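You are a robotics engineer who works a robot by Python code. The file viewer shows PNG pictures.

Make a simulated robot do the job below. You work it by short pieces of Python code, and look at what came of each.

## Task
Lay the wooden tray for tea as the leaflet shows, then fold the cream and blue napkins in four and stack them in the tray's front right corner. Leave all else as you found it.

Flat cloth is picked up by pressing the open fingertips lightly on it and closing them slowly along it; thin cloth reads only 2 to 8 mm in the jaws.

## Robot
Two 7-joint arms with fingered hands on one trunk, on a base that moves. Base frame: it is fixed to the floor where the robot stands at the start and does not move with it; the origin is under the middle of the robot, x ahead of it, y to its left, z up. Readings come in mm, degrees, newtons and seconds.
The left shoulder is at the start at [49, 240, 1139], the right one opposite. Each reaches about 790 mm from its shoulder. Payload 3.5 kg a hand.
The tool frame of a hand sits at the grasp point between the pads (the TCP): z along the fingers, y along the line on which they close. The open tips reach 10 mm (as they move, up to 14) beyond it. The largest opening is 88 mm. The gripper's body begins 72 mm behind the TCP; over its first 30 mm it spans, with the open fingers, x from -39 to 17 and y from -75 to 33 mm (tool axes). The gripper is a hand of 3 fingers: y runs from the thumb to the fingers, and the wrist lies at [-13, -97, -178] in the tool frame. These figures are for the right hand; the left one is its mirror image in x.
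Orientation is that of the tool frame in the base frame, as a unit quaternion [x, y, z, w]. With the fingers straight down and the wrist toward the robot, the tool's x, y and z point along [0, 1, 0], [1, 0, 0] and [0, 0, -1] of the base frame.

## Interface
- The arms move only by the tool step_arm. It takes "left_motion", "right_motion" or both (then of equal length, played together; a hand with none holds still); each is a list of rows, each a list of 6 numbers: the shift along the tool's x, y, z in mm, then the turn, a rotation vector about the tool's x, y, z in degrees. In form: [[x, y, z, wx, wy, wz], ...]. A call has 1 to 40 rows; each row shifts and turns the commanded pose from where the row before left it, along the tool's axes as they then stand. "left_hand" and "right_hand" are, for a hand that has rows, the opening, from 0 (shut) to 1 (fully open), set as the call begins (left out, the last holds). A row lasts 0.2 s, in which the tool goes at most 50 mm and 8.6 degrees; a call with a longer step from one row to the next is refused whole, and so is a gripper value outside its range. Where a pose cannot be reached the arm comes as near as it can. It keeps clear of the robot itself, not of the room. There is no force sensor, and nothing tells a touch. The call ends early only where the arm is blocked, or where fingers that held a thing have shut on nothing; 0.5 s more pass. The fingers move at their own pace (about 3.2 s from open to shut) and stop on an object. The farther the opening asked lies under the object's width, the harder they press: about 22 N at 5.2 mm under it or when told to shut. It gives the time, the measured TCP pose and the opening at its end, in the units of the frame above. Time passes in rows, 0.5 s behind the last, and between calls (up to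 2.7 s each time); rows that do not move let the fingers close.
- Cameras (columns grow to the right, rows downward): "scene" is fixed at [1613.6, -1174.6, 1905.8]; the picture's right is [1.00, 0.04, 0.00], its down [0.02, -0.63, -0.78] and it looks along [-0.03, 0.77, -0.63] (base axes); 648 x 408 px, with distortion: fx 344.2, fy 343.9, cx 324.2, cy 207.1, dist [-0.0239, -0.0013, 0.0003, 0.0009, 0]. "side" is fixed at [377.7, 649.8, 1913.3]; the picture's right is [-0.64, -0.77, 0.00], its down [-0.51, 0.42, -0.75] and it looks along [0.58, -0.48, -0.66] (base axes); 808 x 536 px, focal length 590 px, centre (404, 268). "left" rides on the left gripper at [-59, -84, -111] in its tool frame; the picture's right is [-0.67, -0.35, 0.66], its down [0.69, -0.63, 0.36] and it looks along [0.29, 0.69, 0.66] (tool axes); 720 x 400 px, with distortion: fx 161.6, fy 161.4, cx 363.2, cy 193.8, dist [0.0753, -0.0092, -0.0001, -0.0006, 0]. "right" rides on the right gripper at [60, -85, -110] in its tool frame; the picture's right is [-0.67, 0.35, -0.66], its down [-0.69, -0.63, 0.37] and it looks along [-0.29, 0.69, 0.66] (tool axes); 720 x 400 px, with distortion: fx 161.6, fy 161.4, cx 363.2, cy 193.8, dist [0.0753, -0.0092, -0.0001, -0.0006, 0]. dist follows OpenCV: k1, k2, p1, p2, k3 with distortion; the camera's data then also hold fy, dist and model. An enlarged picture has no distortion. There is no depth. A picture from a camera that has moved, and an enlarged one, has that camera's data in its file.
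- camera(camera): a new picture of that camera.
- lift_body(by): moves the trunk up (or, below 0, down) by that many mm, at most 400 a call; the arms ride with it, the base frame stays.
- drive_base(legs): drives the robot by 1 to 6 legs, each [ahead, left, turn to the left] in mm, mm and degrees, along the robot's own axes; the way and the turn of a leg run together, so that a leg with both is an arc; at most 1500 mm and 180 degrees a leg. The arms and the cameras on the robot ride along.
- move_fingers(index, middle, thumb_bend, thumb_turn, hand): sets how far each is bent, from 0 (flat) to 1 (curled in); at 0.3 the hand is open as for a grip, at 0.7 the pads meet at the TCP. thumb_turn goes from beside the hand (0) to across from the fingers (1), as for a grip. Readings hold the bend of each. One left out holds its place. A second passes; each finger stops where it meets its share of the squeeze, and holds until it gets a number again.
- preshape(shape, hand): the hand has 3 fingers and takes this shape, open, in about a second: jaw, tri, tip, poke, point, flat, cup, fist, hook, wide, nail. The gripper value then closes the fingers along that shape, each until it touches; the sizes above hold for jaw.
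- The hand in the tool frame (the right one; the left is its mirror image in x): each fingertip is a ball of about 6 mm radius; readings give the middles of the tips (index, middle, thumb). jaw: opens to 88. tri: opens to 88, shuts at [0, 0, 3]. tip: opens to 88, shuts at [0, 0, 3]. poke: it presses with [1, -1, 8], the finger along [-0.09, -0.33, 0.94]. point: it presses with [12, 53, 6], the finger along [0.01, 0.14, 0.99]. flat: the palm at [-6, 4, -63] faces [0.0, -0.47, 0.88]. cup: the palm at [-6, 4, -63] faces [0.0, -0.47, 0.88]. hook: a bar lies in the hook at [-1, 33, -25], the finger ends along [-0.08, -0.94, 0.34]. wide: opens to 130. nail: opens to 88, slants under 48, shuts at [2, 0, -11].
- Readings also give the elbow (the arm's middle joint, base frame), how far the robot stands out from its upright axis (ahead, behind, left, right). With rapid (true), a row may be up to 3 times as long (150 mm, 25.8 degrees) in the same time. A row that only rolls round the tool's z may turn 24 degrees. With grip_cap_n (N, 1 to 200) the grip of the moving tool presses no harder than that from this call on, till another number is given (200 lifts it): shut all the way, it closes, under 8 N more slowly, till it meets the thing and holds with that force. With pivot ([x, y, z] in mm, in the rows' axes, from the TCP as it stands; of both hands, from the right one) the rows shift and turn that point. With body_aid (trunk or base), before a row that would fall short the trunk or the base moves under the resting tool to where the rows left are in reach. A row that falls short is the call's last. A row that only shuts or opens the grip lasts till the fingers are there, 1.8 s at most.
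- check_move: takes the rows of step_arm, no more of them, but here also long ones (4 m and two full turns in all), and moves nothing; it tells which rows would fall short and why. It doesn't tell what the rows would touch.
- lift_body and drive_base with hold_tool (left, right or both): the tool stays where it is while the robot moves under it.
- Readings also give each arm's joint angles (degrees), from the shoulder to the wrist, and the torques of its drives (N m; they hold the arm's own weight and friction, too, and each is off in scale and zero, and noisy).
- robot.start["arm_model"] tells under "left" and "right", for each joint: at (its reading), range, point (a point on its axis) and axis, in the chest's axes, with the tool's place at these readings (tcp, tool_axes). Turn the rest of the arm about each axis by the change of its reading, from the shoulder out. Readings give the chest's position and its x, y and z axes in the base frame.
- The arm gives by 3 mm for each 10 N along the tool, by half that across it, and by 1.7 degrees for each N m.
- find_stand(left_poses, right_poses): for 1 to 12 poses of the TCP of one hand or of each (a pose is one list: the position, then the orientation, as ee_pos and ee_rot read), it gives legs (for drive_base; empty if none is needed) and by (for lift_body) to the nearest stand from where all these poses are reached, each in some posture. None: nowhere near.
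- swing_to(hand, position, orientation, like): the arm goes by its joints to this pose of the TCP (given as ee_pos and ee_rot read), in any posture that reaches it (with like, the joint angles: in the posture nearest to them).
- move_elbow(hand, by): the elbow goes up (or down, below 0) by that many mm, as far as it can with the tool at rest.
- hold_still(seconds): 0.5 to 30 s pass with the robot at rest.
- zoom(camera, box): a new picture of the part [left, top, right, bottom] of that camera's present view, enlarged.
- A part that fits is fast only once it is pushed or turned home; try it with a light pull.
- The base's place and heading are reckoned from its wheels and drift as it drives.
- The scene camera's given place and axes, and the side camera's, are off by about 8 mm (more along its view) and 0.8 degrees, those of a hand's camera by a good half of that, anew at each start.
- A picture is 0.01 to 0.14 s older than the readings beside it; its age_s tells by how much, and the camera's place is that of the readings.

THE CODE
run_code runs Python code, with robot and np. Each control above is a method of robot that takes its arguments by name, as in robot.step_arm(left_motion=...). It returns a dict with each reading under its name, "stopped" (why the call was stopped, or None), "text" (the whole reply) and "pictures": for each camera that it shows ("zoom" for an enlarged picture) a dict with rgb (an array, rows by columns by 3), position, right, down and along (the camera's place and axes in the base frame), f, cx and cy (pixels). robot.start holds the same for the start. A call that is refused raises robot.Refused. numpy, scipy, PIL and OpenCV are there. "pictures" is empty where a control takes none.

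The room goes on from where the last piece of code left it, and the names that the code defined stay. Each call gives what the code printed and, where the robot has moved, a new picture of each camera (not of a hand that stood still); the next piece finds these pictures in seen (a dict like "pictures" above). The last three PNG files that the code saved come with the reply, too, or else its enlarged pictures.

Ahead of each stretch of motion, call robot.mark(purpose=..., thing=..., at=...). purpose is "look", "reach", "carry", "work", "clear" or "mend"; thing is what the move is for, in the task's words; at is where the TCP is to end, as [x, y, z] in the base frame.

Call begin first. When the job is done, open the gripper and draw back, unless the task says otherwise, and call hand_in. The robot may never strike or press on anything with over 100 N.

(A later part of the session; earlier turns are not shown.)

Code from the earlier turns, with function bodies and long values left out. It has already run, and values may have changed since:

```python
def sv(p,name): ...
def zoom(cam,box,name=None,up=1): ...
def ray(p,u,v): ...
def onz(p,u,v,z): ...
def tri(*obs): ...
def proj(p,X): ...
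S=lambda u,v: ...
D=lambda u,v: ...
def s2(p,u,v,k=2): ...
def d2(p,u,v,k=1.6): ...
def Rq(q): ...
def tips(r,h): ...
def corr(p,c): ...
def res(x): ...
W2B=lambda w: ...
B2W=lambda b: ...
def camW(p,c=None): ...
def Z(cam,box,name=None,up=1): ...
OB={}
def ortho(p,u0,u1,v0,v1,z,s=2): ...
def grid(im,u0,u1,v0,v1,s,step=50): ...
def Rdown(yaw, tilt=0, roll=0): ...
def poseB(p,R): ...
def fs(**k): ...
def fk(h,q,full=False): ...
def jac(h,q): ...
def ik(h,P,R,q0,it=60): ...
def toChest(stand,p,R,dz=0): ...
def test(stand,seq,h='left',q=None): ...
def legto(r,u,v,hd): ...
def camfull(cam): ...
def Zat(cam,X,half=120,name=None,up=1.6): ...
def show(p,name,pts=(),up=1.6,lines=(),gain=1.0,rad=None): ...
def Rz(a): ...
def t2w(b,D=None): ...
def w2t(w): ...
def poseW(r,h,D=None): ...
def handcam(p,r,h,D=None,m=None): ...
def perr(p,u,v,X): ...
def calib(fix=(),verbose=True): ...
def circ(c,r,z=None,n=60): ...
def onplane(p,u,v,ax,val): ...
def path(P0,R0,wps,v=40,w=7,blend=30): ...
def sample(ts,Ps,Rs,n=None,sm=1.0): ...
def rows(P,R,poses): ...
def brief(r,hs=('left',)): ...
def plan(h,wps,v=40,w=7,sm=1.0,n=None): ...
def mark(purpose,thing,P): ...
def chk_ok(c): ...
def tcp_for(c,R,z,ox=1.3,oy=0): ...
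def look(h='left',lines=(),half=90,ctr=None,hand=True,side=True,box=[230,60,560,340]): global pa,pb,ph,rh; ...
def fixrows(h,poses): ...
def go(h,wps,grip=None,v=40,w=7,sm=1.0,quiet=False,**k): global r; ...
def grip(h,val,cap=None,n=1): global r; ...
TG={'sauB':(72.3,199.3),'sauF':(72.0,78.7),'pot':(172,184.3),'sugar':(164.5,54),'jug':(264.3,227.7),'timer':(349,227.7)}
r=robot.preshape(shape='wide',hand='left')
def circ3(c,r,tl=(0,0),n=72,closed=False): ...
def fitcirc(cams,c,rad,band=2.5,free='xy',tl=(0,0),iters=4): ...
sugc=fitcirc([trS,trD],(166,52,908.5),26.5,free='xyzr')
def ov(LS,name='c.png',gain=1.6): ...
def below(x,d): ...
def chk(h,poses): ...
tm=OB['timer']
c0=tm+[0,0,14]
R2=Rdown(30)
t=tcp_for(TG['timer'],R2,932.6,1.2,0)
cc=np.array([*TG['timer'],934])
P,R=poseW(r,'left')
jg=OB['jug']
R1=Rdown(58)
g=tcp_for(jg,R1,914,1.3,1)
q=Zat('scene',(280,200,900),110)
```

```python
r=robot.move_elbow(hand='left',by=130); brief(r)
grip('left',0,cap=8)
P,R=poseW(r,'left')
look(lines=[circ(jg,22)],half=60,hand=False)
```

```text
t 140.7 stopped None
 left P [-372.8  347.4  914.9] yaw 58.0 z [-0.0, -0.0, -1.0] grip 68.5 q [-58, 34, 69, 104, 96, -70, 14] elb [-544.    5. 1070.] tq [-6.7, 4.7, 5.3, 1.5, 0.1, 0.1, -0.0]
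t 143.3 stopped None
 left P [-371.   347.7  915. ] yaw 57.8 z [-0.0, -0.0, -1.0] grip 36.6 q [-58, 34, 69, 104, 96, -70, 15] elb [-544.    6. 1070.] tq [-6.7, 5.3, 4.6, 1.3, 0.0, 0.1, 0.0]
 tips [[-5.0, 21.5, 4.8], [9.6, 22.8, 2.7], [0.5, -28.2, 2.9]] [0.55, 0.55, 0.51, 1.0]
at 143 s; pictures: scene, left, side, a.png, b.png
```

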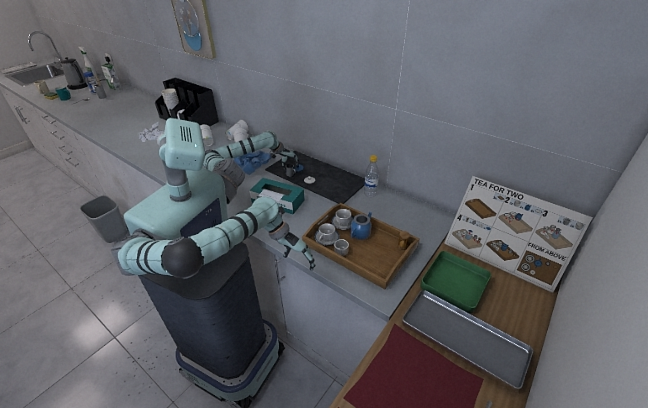

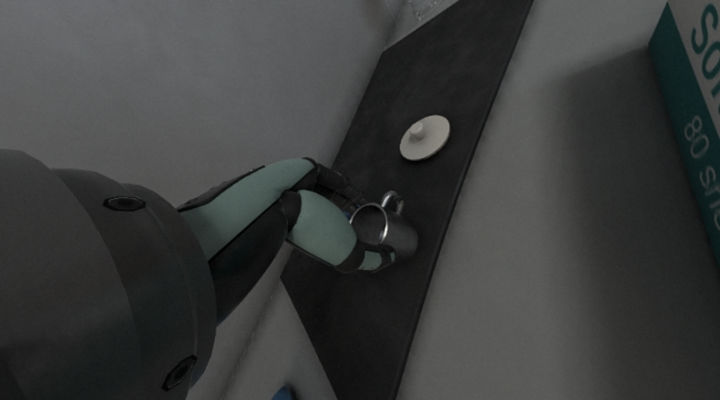

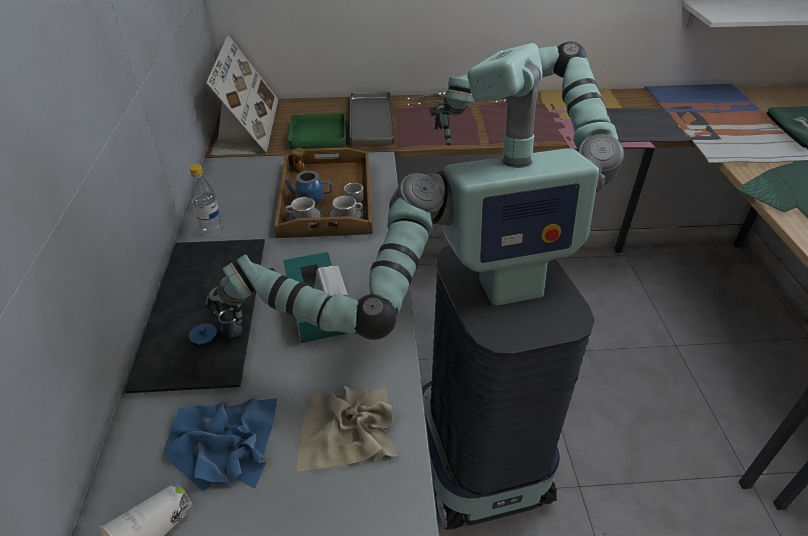

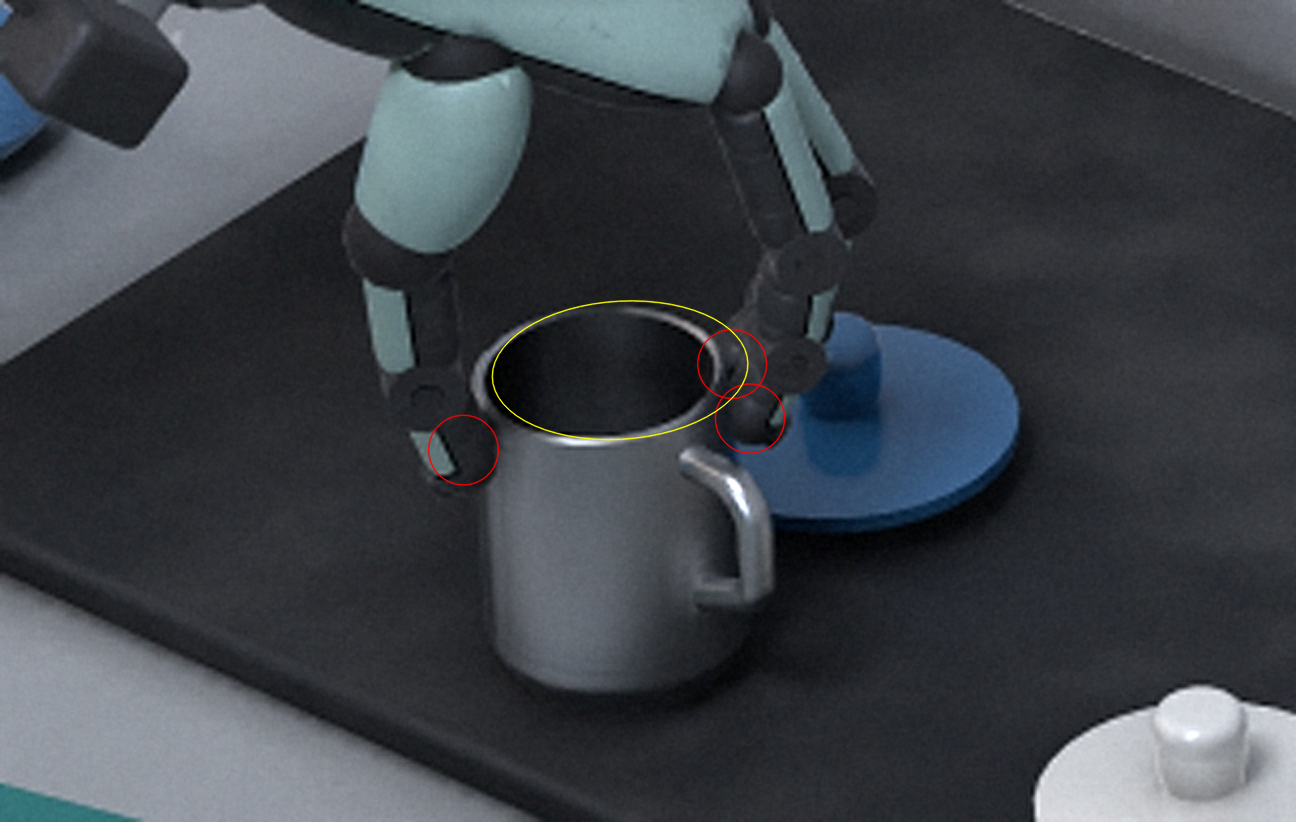

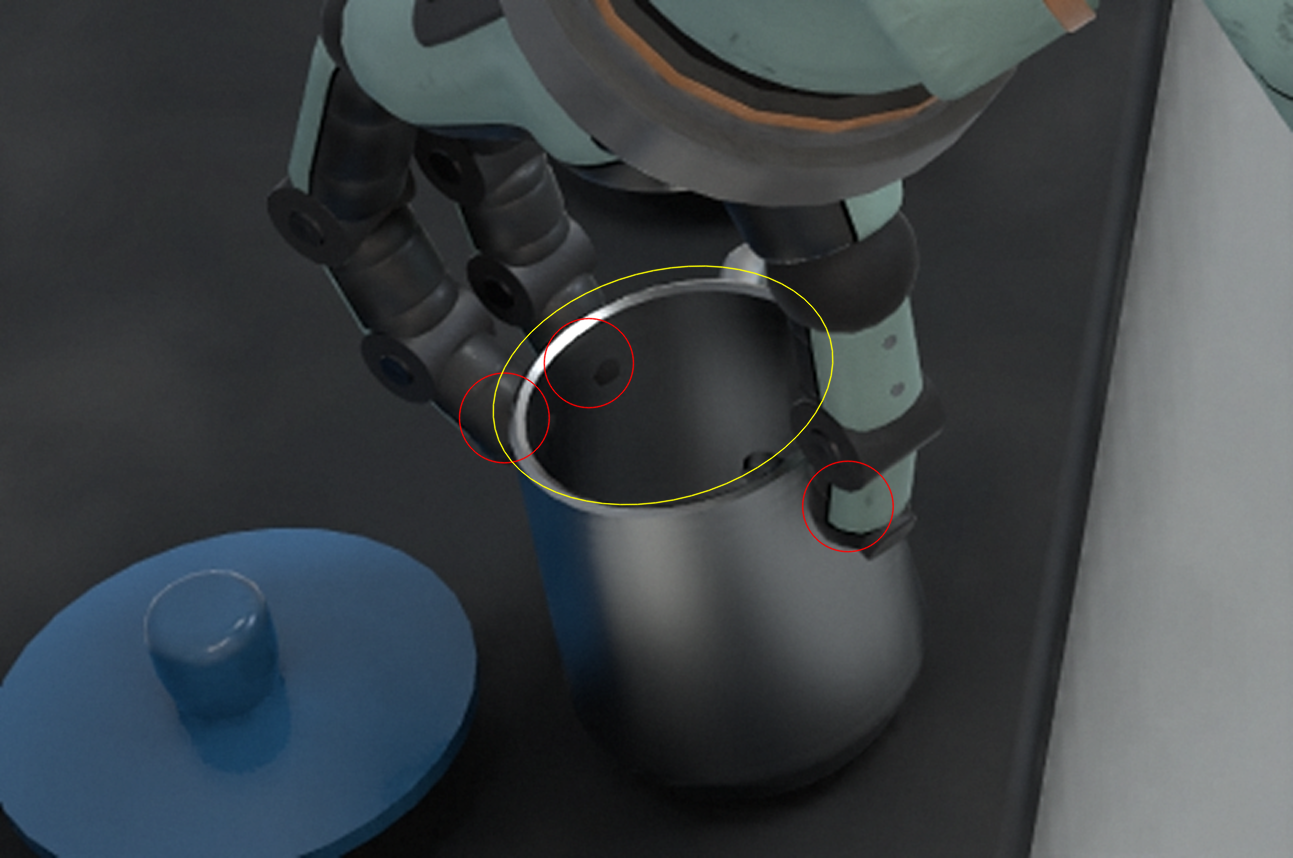

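```python
P,R=poseW(r,'left'); R2=Rdown(61)
t=tcp_for(TG['jug'],R2,913.8,1.5,-2.9)
mark('carry','milk jug',t)
go('left',[(P+[0,0,30],R,13),(P+[30,0,95],R,30),((-60,325,1025),R2),((200,260,1025),R2),(t+[-8,4,85],R2,30),(t+[0,0,48],R2,22),(t+[0,0,14],R2,14),(t,R2,5)],v=40,w=6)
cc=np.array([*TG['jug'],920.5])
look(lines=[circ(cc,22),circ(cc,22,863)],half=65,ctr=cc-[0,0,20],hand=False)
```

```text
t 150.4 stopped None
 left P [267.3 229.6 914.5] yaw 61.0 z [0.0, 0.0, -1.0] grip 36.0 q [55, 56, -28, 71, 63, -101, 95] elb [ -79.  144. 1055.] tq [10.7, 5.9, 3.6, 1.8, -0.0, 0.0, -0.0]
at 150 s; pictures: scene, left, side, a.png, b.png
```

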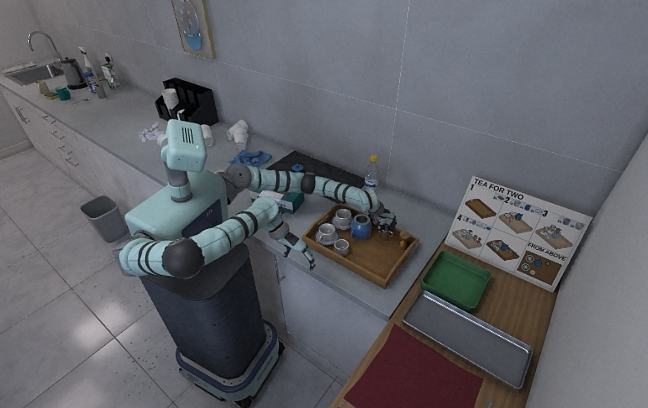

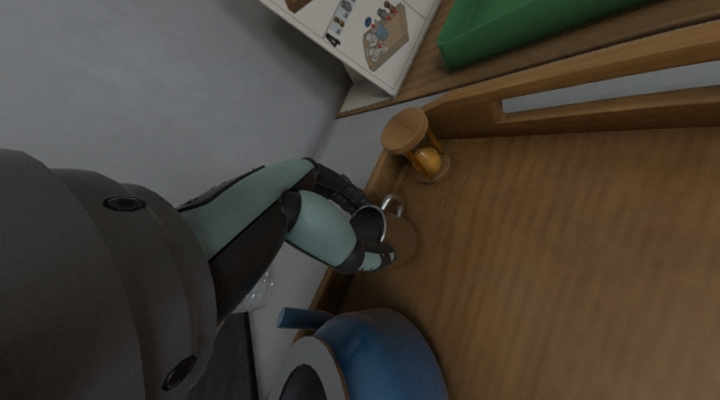

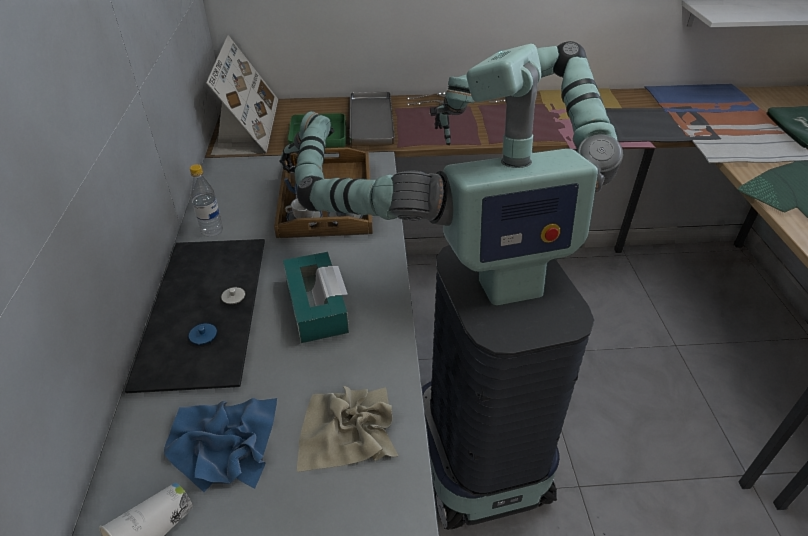

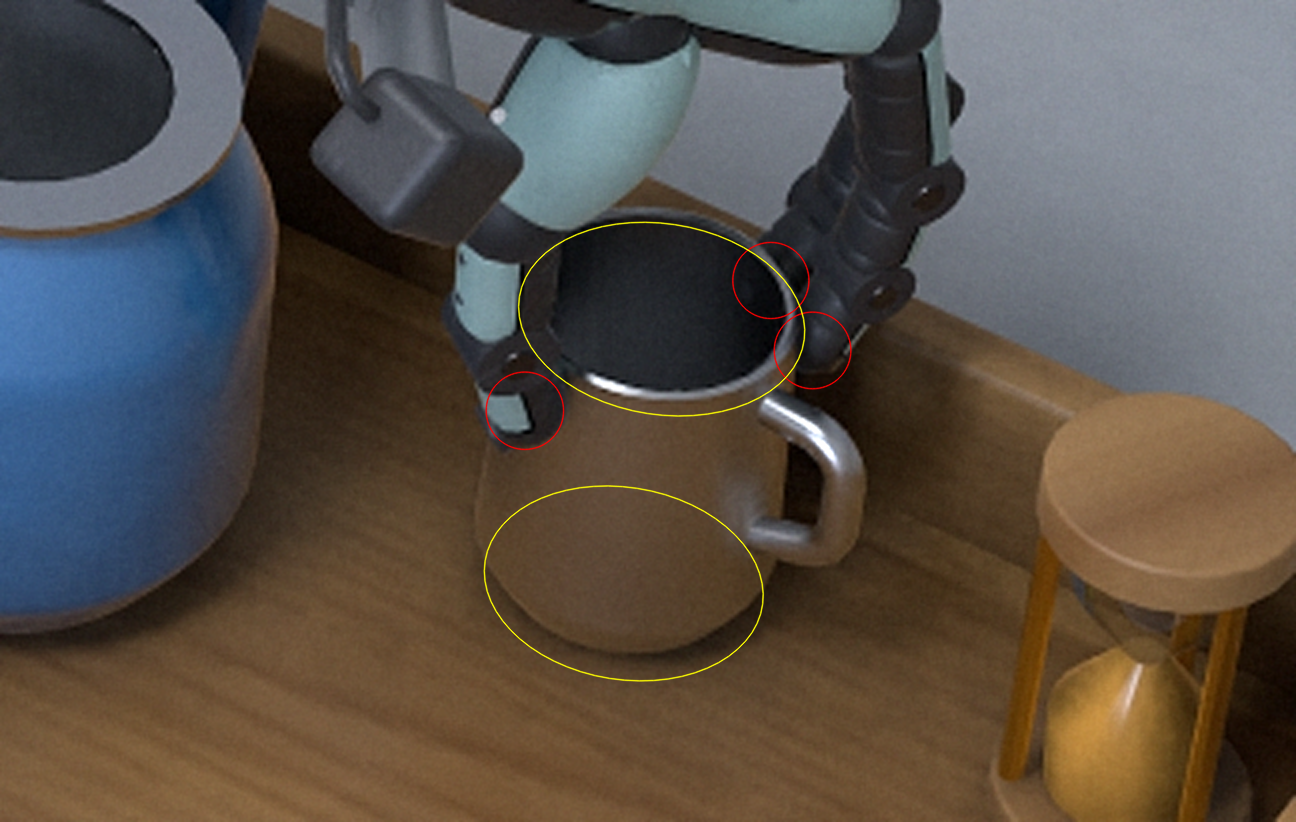

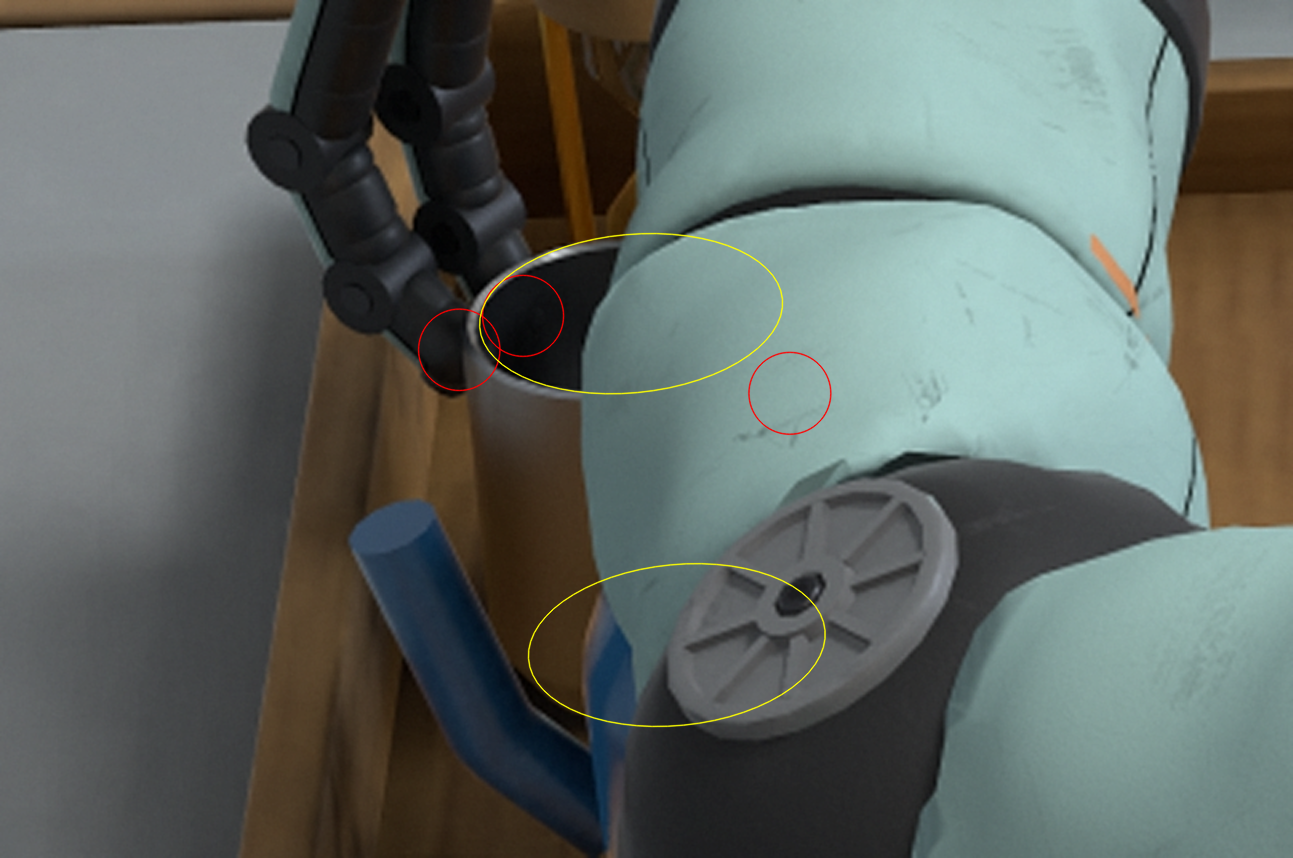

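```python
P,R=poseW(r,'left')
mark('clear','milk jug',P+[0,0,50])
grip('left',0.48)
P,R=poseW(r,'left')
wl=np.array([-253.7,360.6,874]); R1=Rdown(95); g=tcp_for(wl,R1,888,1.5,1.5)
mark('reach','sugar bowl lid',g)
go('left',[(P+[0,0,25],R,16),(P+[-15,5,80],R,35),((60,320,1020),Rdown(70)),(g+[40,-5,100],R1),(g+[0,0,45],R1,25)],grip=None,v=46)
print(r['left_fingertips'])
```

```text
t 151.8 stopped None
 left P [266.9 229.6 913.2] yaw 61.0 z [0.0, 0.0, -1.0] grip 61.1 q [55, 56, -28, 72, 63, -101, 95] elb [ -79.  144. 1055.] tq [11.2, 6.9, 4.3, 2.1, -0.2, -0.1, 0.0]
 tips [[-5.2, 37.4, 3.4], [10.4, 37.4, 3.2], [0.2, -38.3, 2.3]] [0.42, 0.42, 0.42, 0.99]
t 155.9 stopped None
 left P [-252.7  359.4  933.3] yaw 95.0 z [-0.0, 0.0, -1.0] grip 61.4 q [-34, 44, 64, 116, 74, -115, 90] elb [-460.   88. 1003.] tq [-2.8, 6.6, 4.2, 1.8, -0.2, -0.0, 0.0]
[[-5.2, 37.4, 3.4], [10.4, 37.4, 3.2], [0.2, -38.3, 2.3]]
at 156 s; pictures: scene, left, side
```

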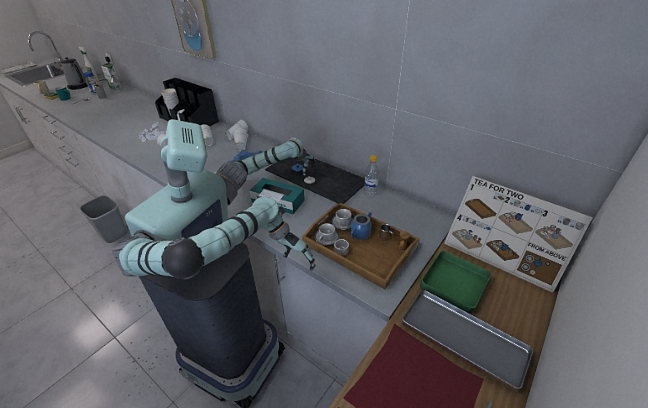

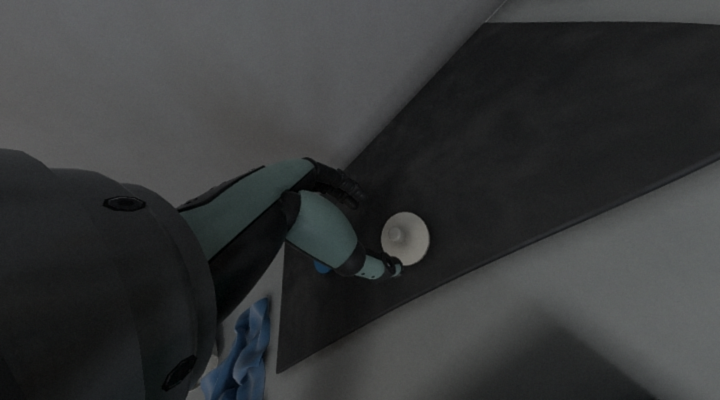

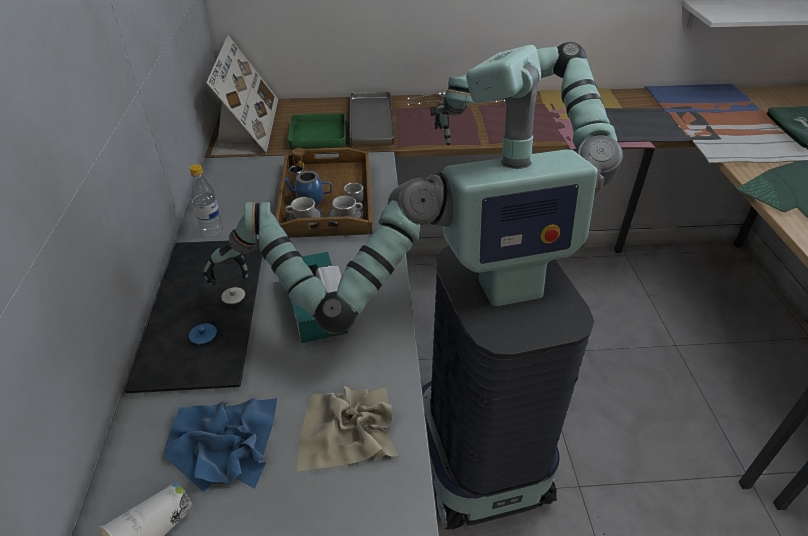

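```python
go('left',[(g+[0,0,16],R1,12),(g,R1,7)],grip=0.28)
print(r['left_fingertips'])
grip('left',0,cap=7)
look(lines=[circ(wl,29),circ(wl,7.5,891.5)],half=45,hand=False)
```

```text
t 157.7 stopped None
 left P [-252.   359.4  887.7] yaw 95.0 z [-0.0, 0.0, -1.0] grip 36.3 q [-32, 40, 58, 115, 65, -108, 86] elb [-457.   72.  980.] tq [-2.8, 6.9, 4.1, 2.5, -0.2, -0.1, 0.0]
[[-5.3, 24.2, 3.1], [9.5, 23.8, 3.4], [-0.4, -24.7, 3.2]]
t 159.6 stopped None
 left P [-252.8  359.3  887.9] yaw 95.0 z [-0.0, 0.0, -1.0] grip 8.1 q [-32, 40, 58, 115, 65, -108, 86] elb [-457.   72.  980.] tq [-2.8, 6.5, 4.3, 2.3, -0.2, -0.0, 0.0]
 tips [[-6.6, 11.2, 3.9], [9.4, 9.4, 3.1], [-0.4, -11.6, 1.5]] [0.65, 0.67, 0.66, 1.0]
at 160 s; pictures: scene, left, side, a.png, b.png
```

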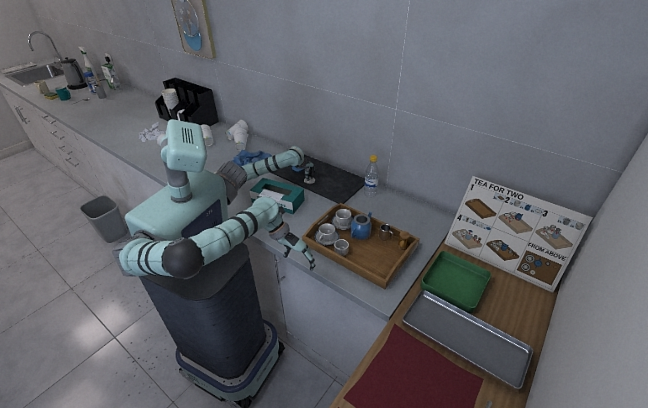

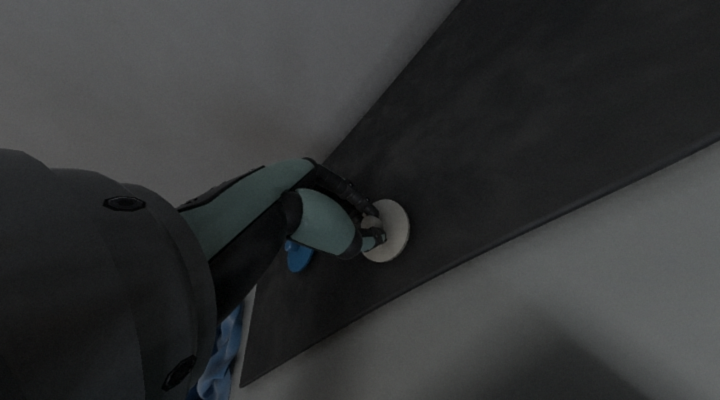

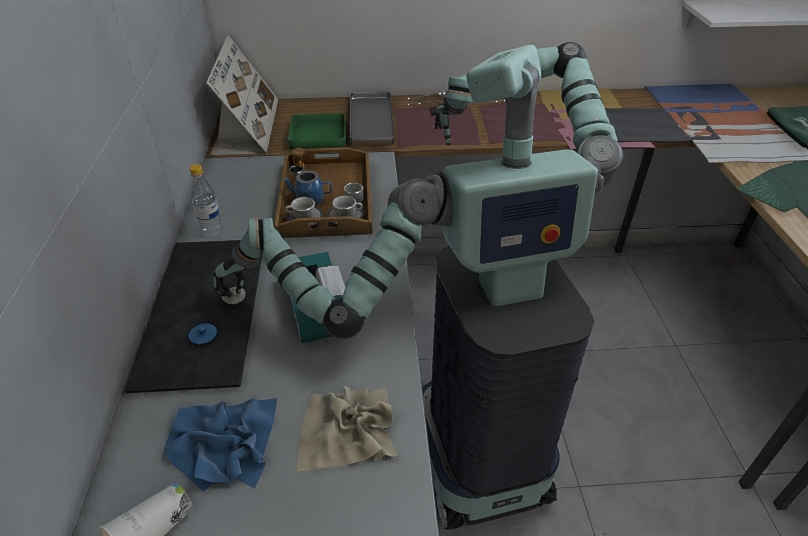

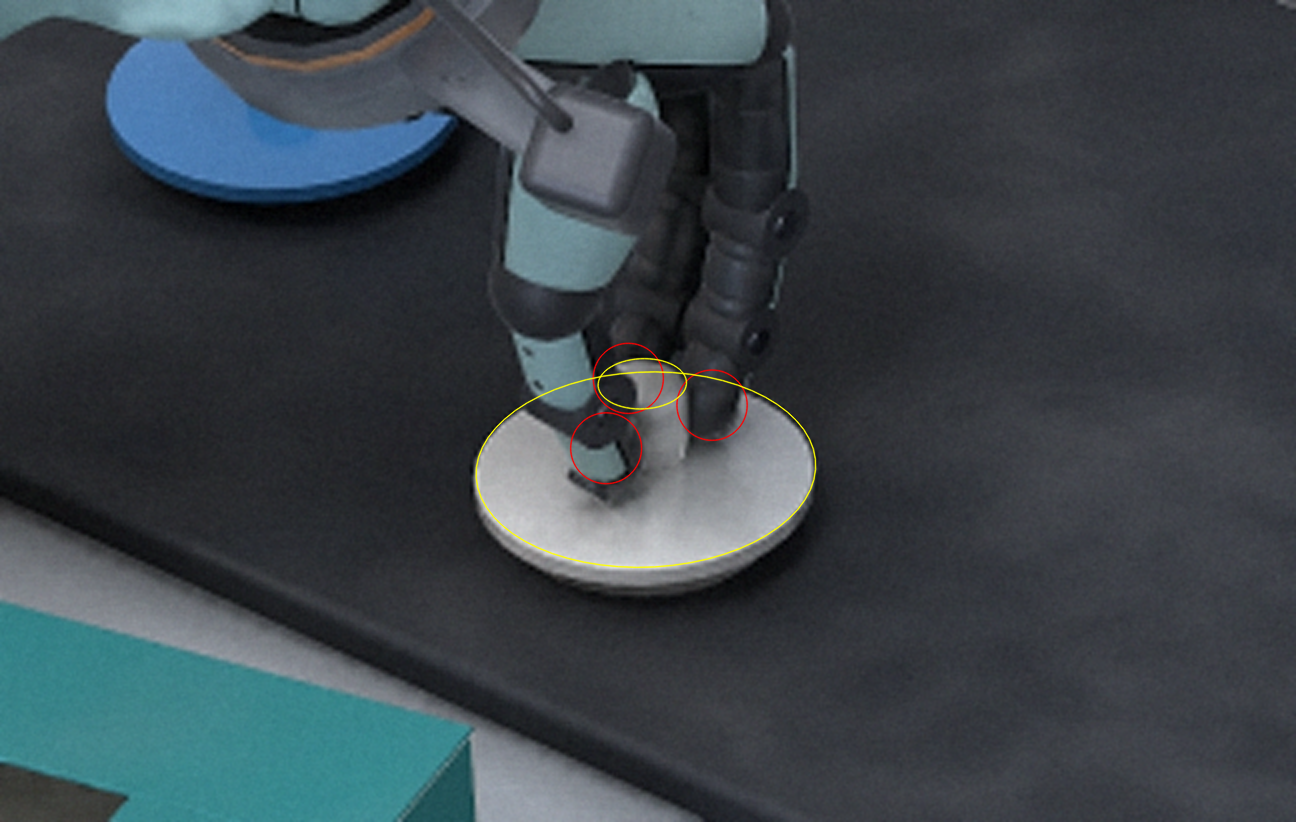

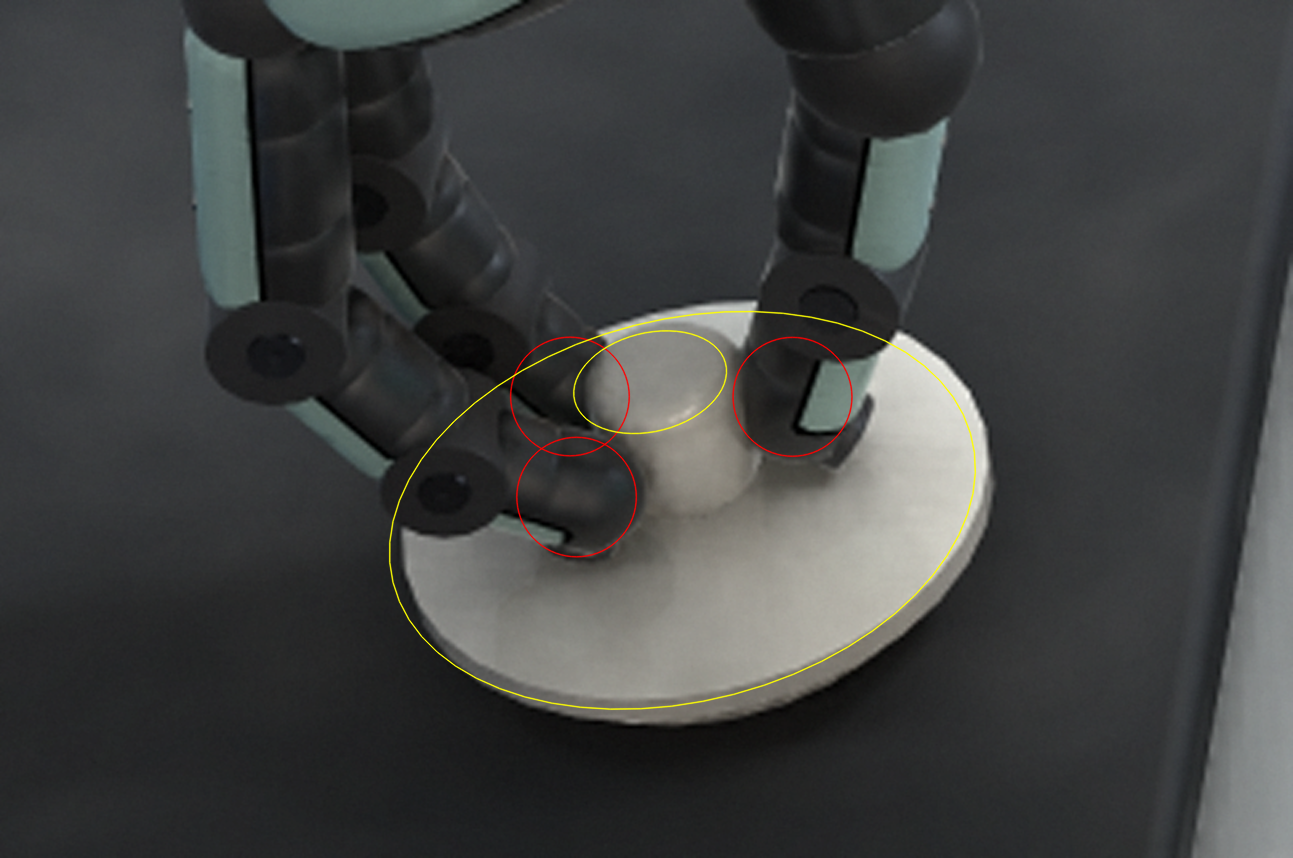

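```python
P,R=poseW(r,'left'); R2=Rdown(30)
t=tcp_for(sugc,R2,925.6,0.4,0)
mark('carry','sugar bowl lid',t)
go('left',[(P+[0,0,25],R,11),(P+[10,0,110],R,30),((-40,290,1025),Rdown(62)),((120,120,1015),Rdown(35)),(t+[-3,5,60],R2,28),(t+[0,0,14],R2,15)],v=40,w=6.5)
cc=np.array([sugc[0],sugc[1],874.5+37.7+14])
look(lines=[circ(cc,29.3),circ(cc,7.5,cc[2]+17),circ(cc,29,908.7)],half=50,ctr=cc-[0,0,10],hand=False)
print(fitcirc([pa,pb],cc,29.3,band=2.5,free='xyz'))
```

```text
t 165.1 stopped None
 left P [165.2  51.7 940.2] yaw 29.9 z [0.0, -0.0, -1.0] grip 7.8 q [44, 72, -32, 123, 79, -106, 105] elb [-153.  188. 1081.] tq [7.4, 6.2, 5.2, 0.8, -0.3, -0.1, 0.0]
[164.6  52.6 925.9  29.3   0.    0. ]
at 165 s; pictures: scene, left, side, a.png, b.png
```

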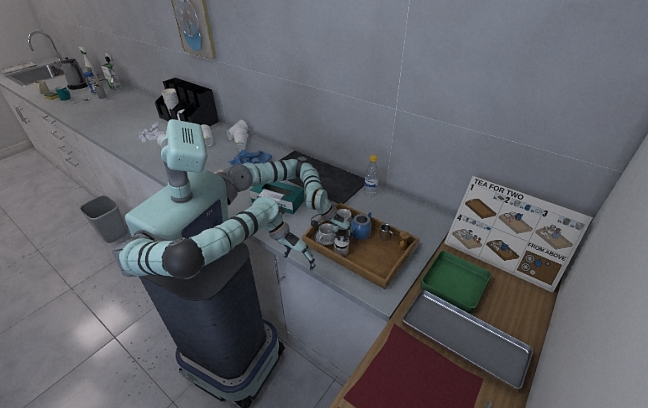

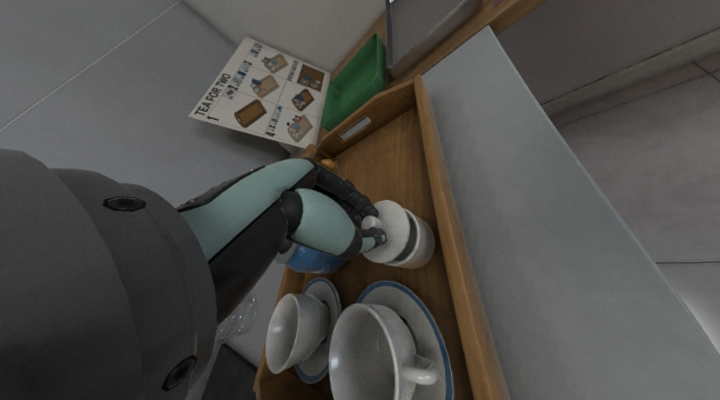

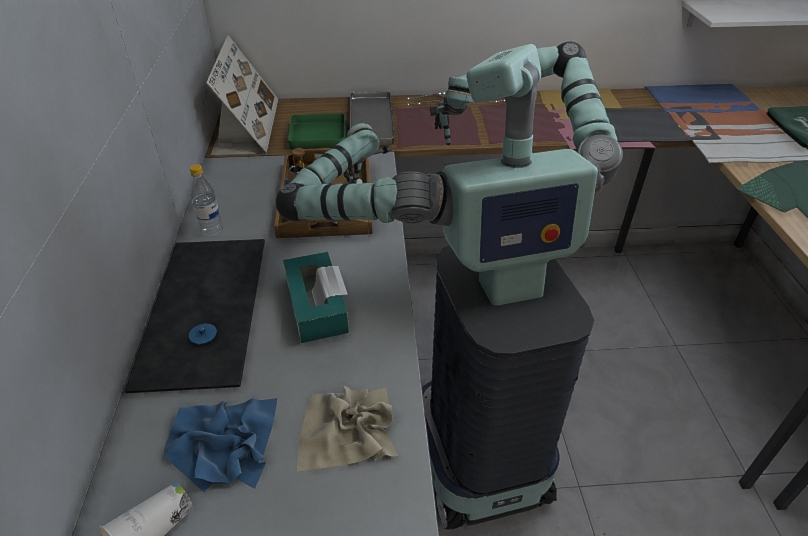

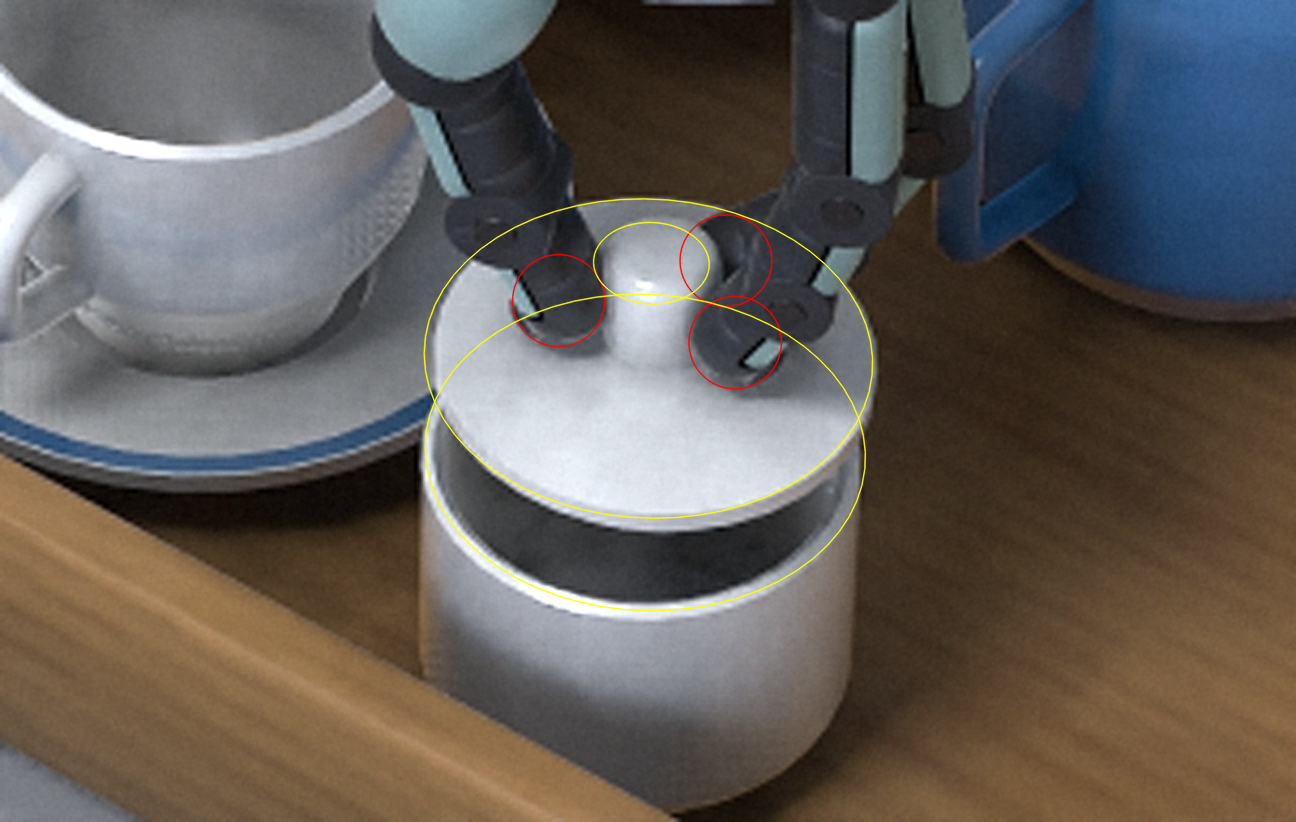

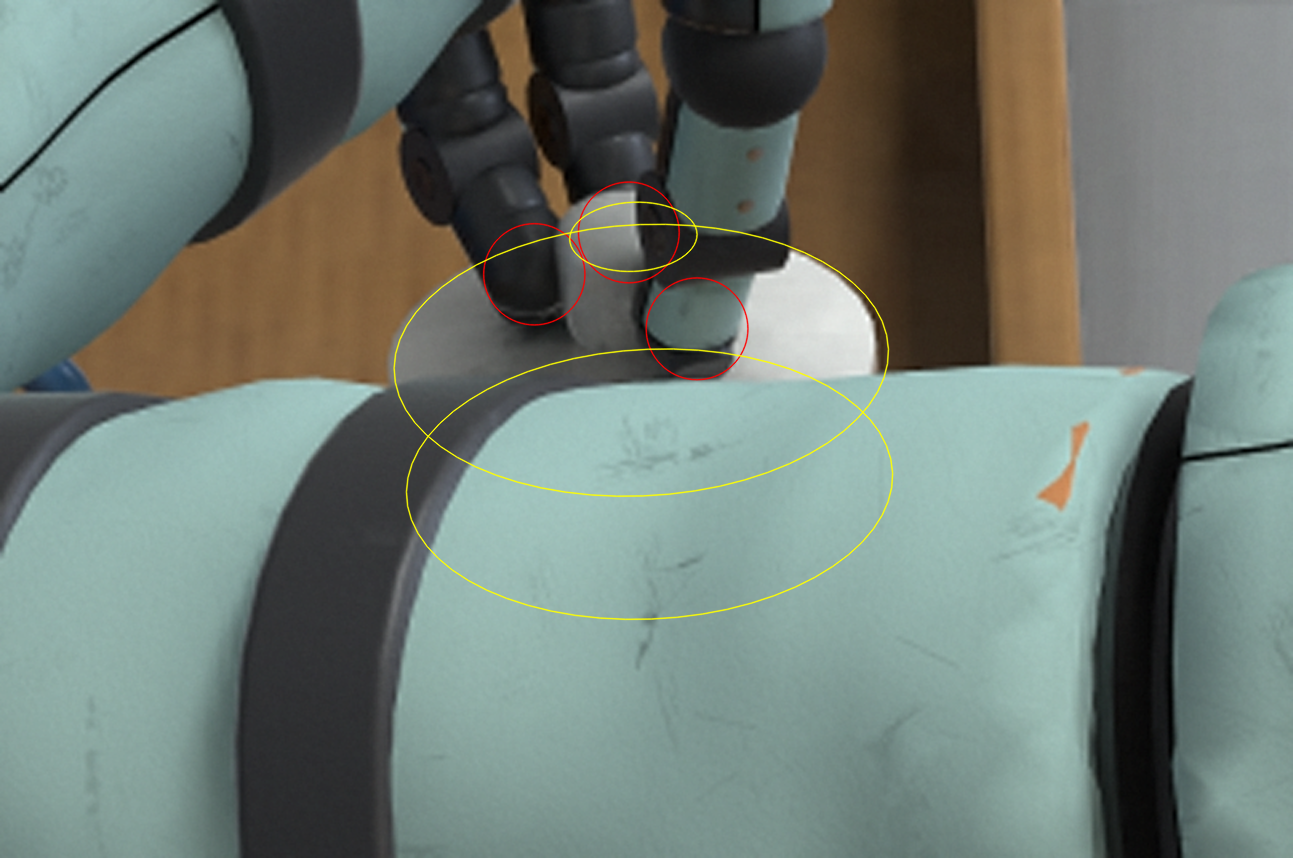

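```python
P,R=poseW(r,'left'); t=np.array([P[0]-0.9,P[1]-1.4,925.3])
go('left',[(t+[0,0,10],R,4),(t,R,4)])
mark('clear','sugar bowl lid',t+[0,0,50])
grip('left',0.28)
cc=np.array([sugc[0],sugc[1],912.2])
look(lines=[circ(cc,29.3),circ(cc,7.5,cc[2]+17)],half=50,ctr=cc-[0,0,5],side=False)
```

```text
t 166.6 stopped None
 left P [163.8  50.1 924.2] yaw 30.0 z [0.0, -0.0, -1.0] grip 7.8 q [42, 71, -32, 123, 76, -104, 105] elb [-155.  186. 1072.] tq [8.2, 5.9, 4.6, 1.4, -0.2, -0.2, 0.1]
t 168.1 stopped None
 left P [163.8  50.  924.3] yaw 29.9 z [0.0, -0.0, -1.0] grip 33.5 q [42, 71, -32, 123, 76, -104, 105] elb [-155.  186. 1072.] tq [7.6, 6.1, 5.0, 1.2, -0.2, -0.1, 0.0]
 tips [[-5.6, 24.4, 3.6], [8.7, 23.8, 3.3], [0.1, -23.1, 2.8]] [0.54, 0.53, 0.56, 1.0]
at 168 s; pictures: scene, left, side, a.png, c.png
```

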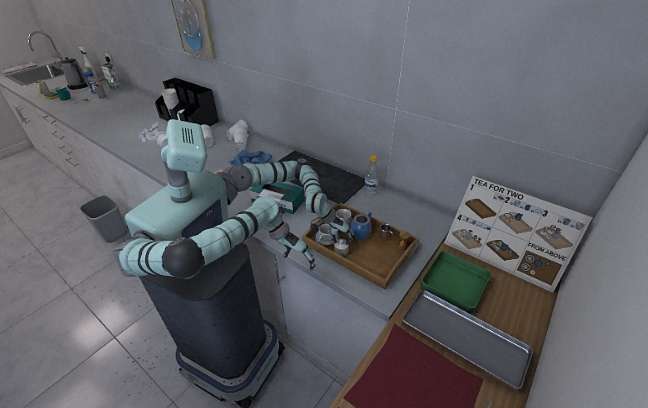

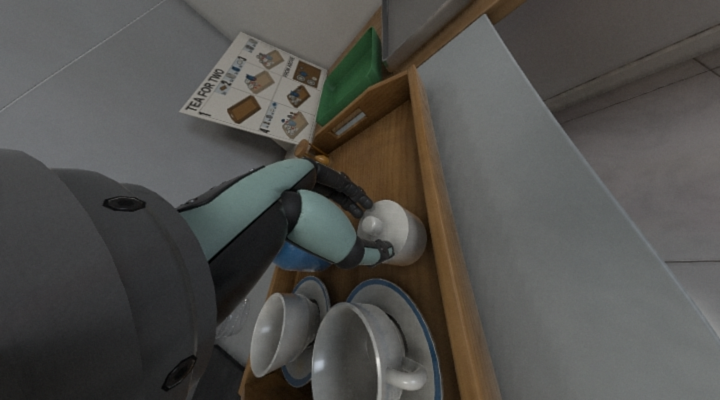

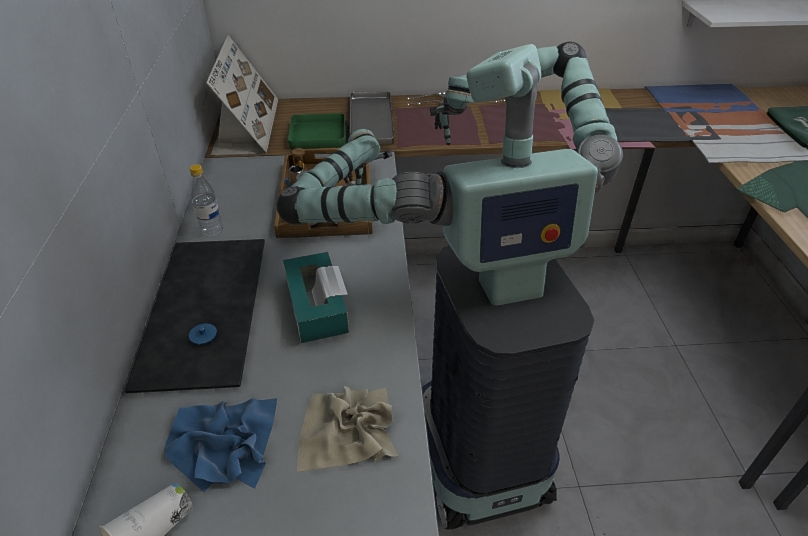

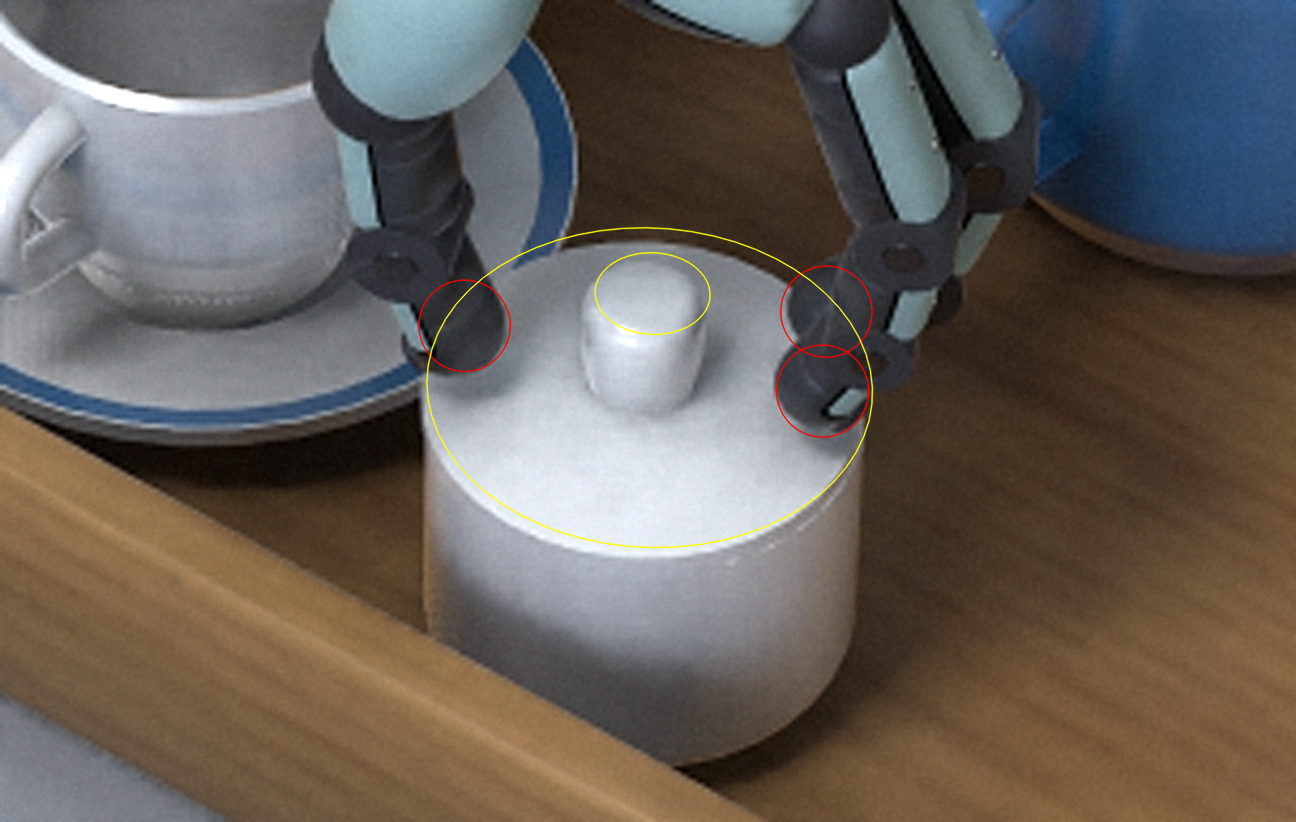

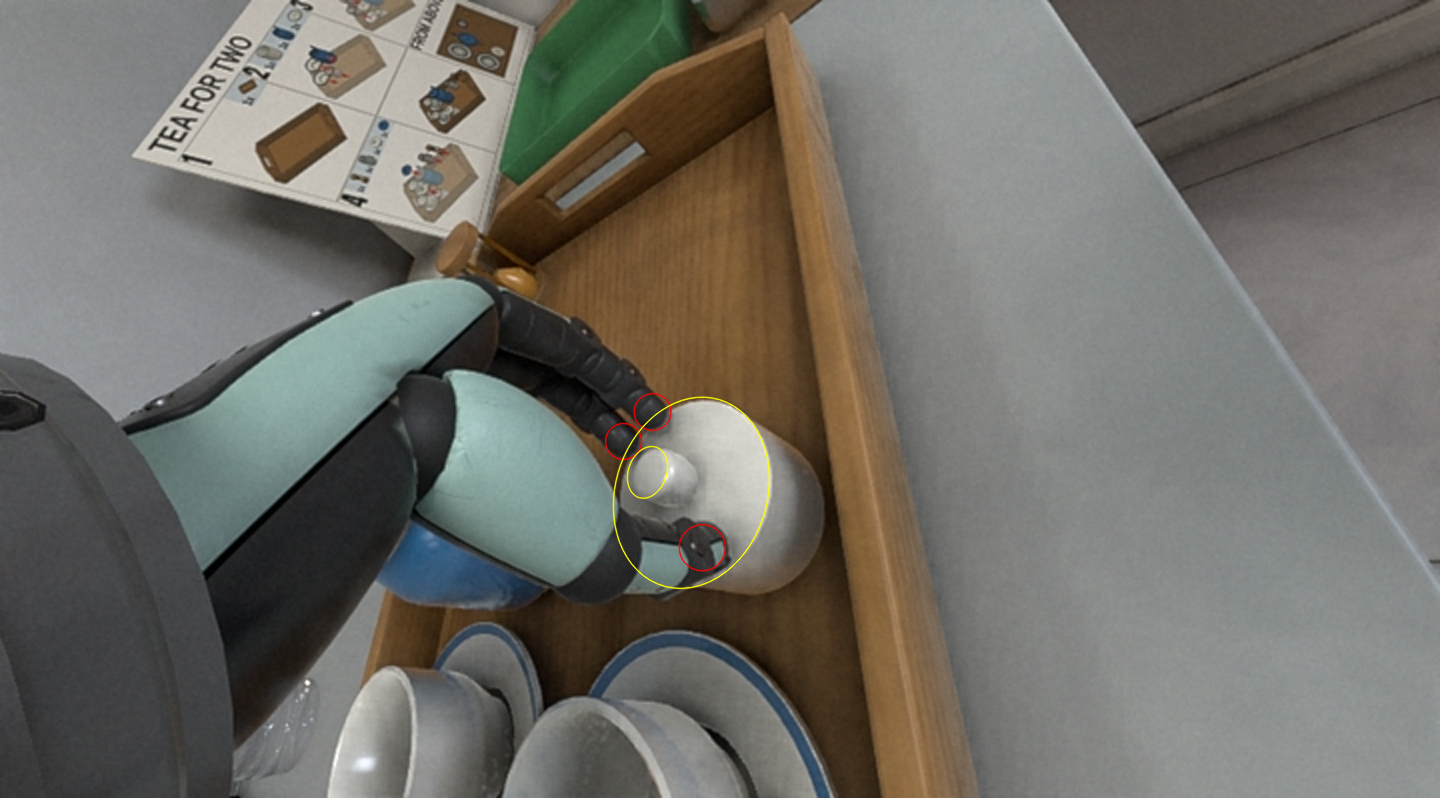

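```python
P,R=poseW(r,'left')
bl=np.array([-380.6,413.5,874.3]); R1=Rdown(108); g=tcp_for(bl,R1,887.8,1.0,0.5)
mark('reach','teapot lid',g)
go('left',[(P+[0,0,25],R,16),(P+[-12,20,85],R,35),((-80,310,1025),Rdown(68)),(g+[45,-10,125],R1),(g+[0,0,55],R1,28),(g+[0,0,16],R1,15),(g,R1,7)],grip=None,v=46)
look(lines=[circ(bl,33),circ(bl,7.5,891)],half=45,hand=False)
```

```text
t 174.1 stopped None
 left P [-379.8  413.9  888.3] yaw 108.0 z [-0.0, -0.0, -1.0] grip 33.5 q [-29, 36, 74, 97, 60, -104, 70] elb [-453.   62.  967.] tq [-4.8, 7.8, 3.9, 2.8, -0.1, 0.0, 0.0]
at 174 s; pictures: scene, left, side, a.png, b.png
```

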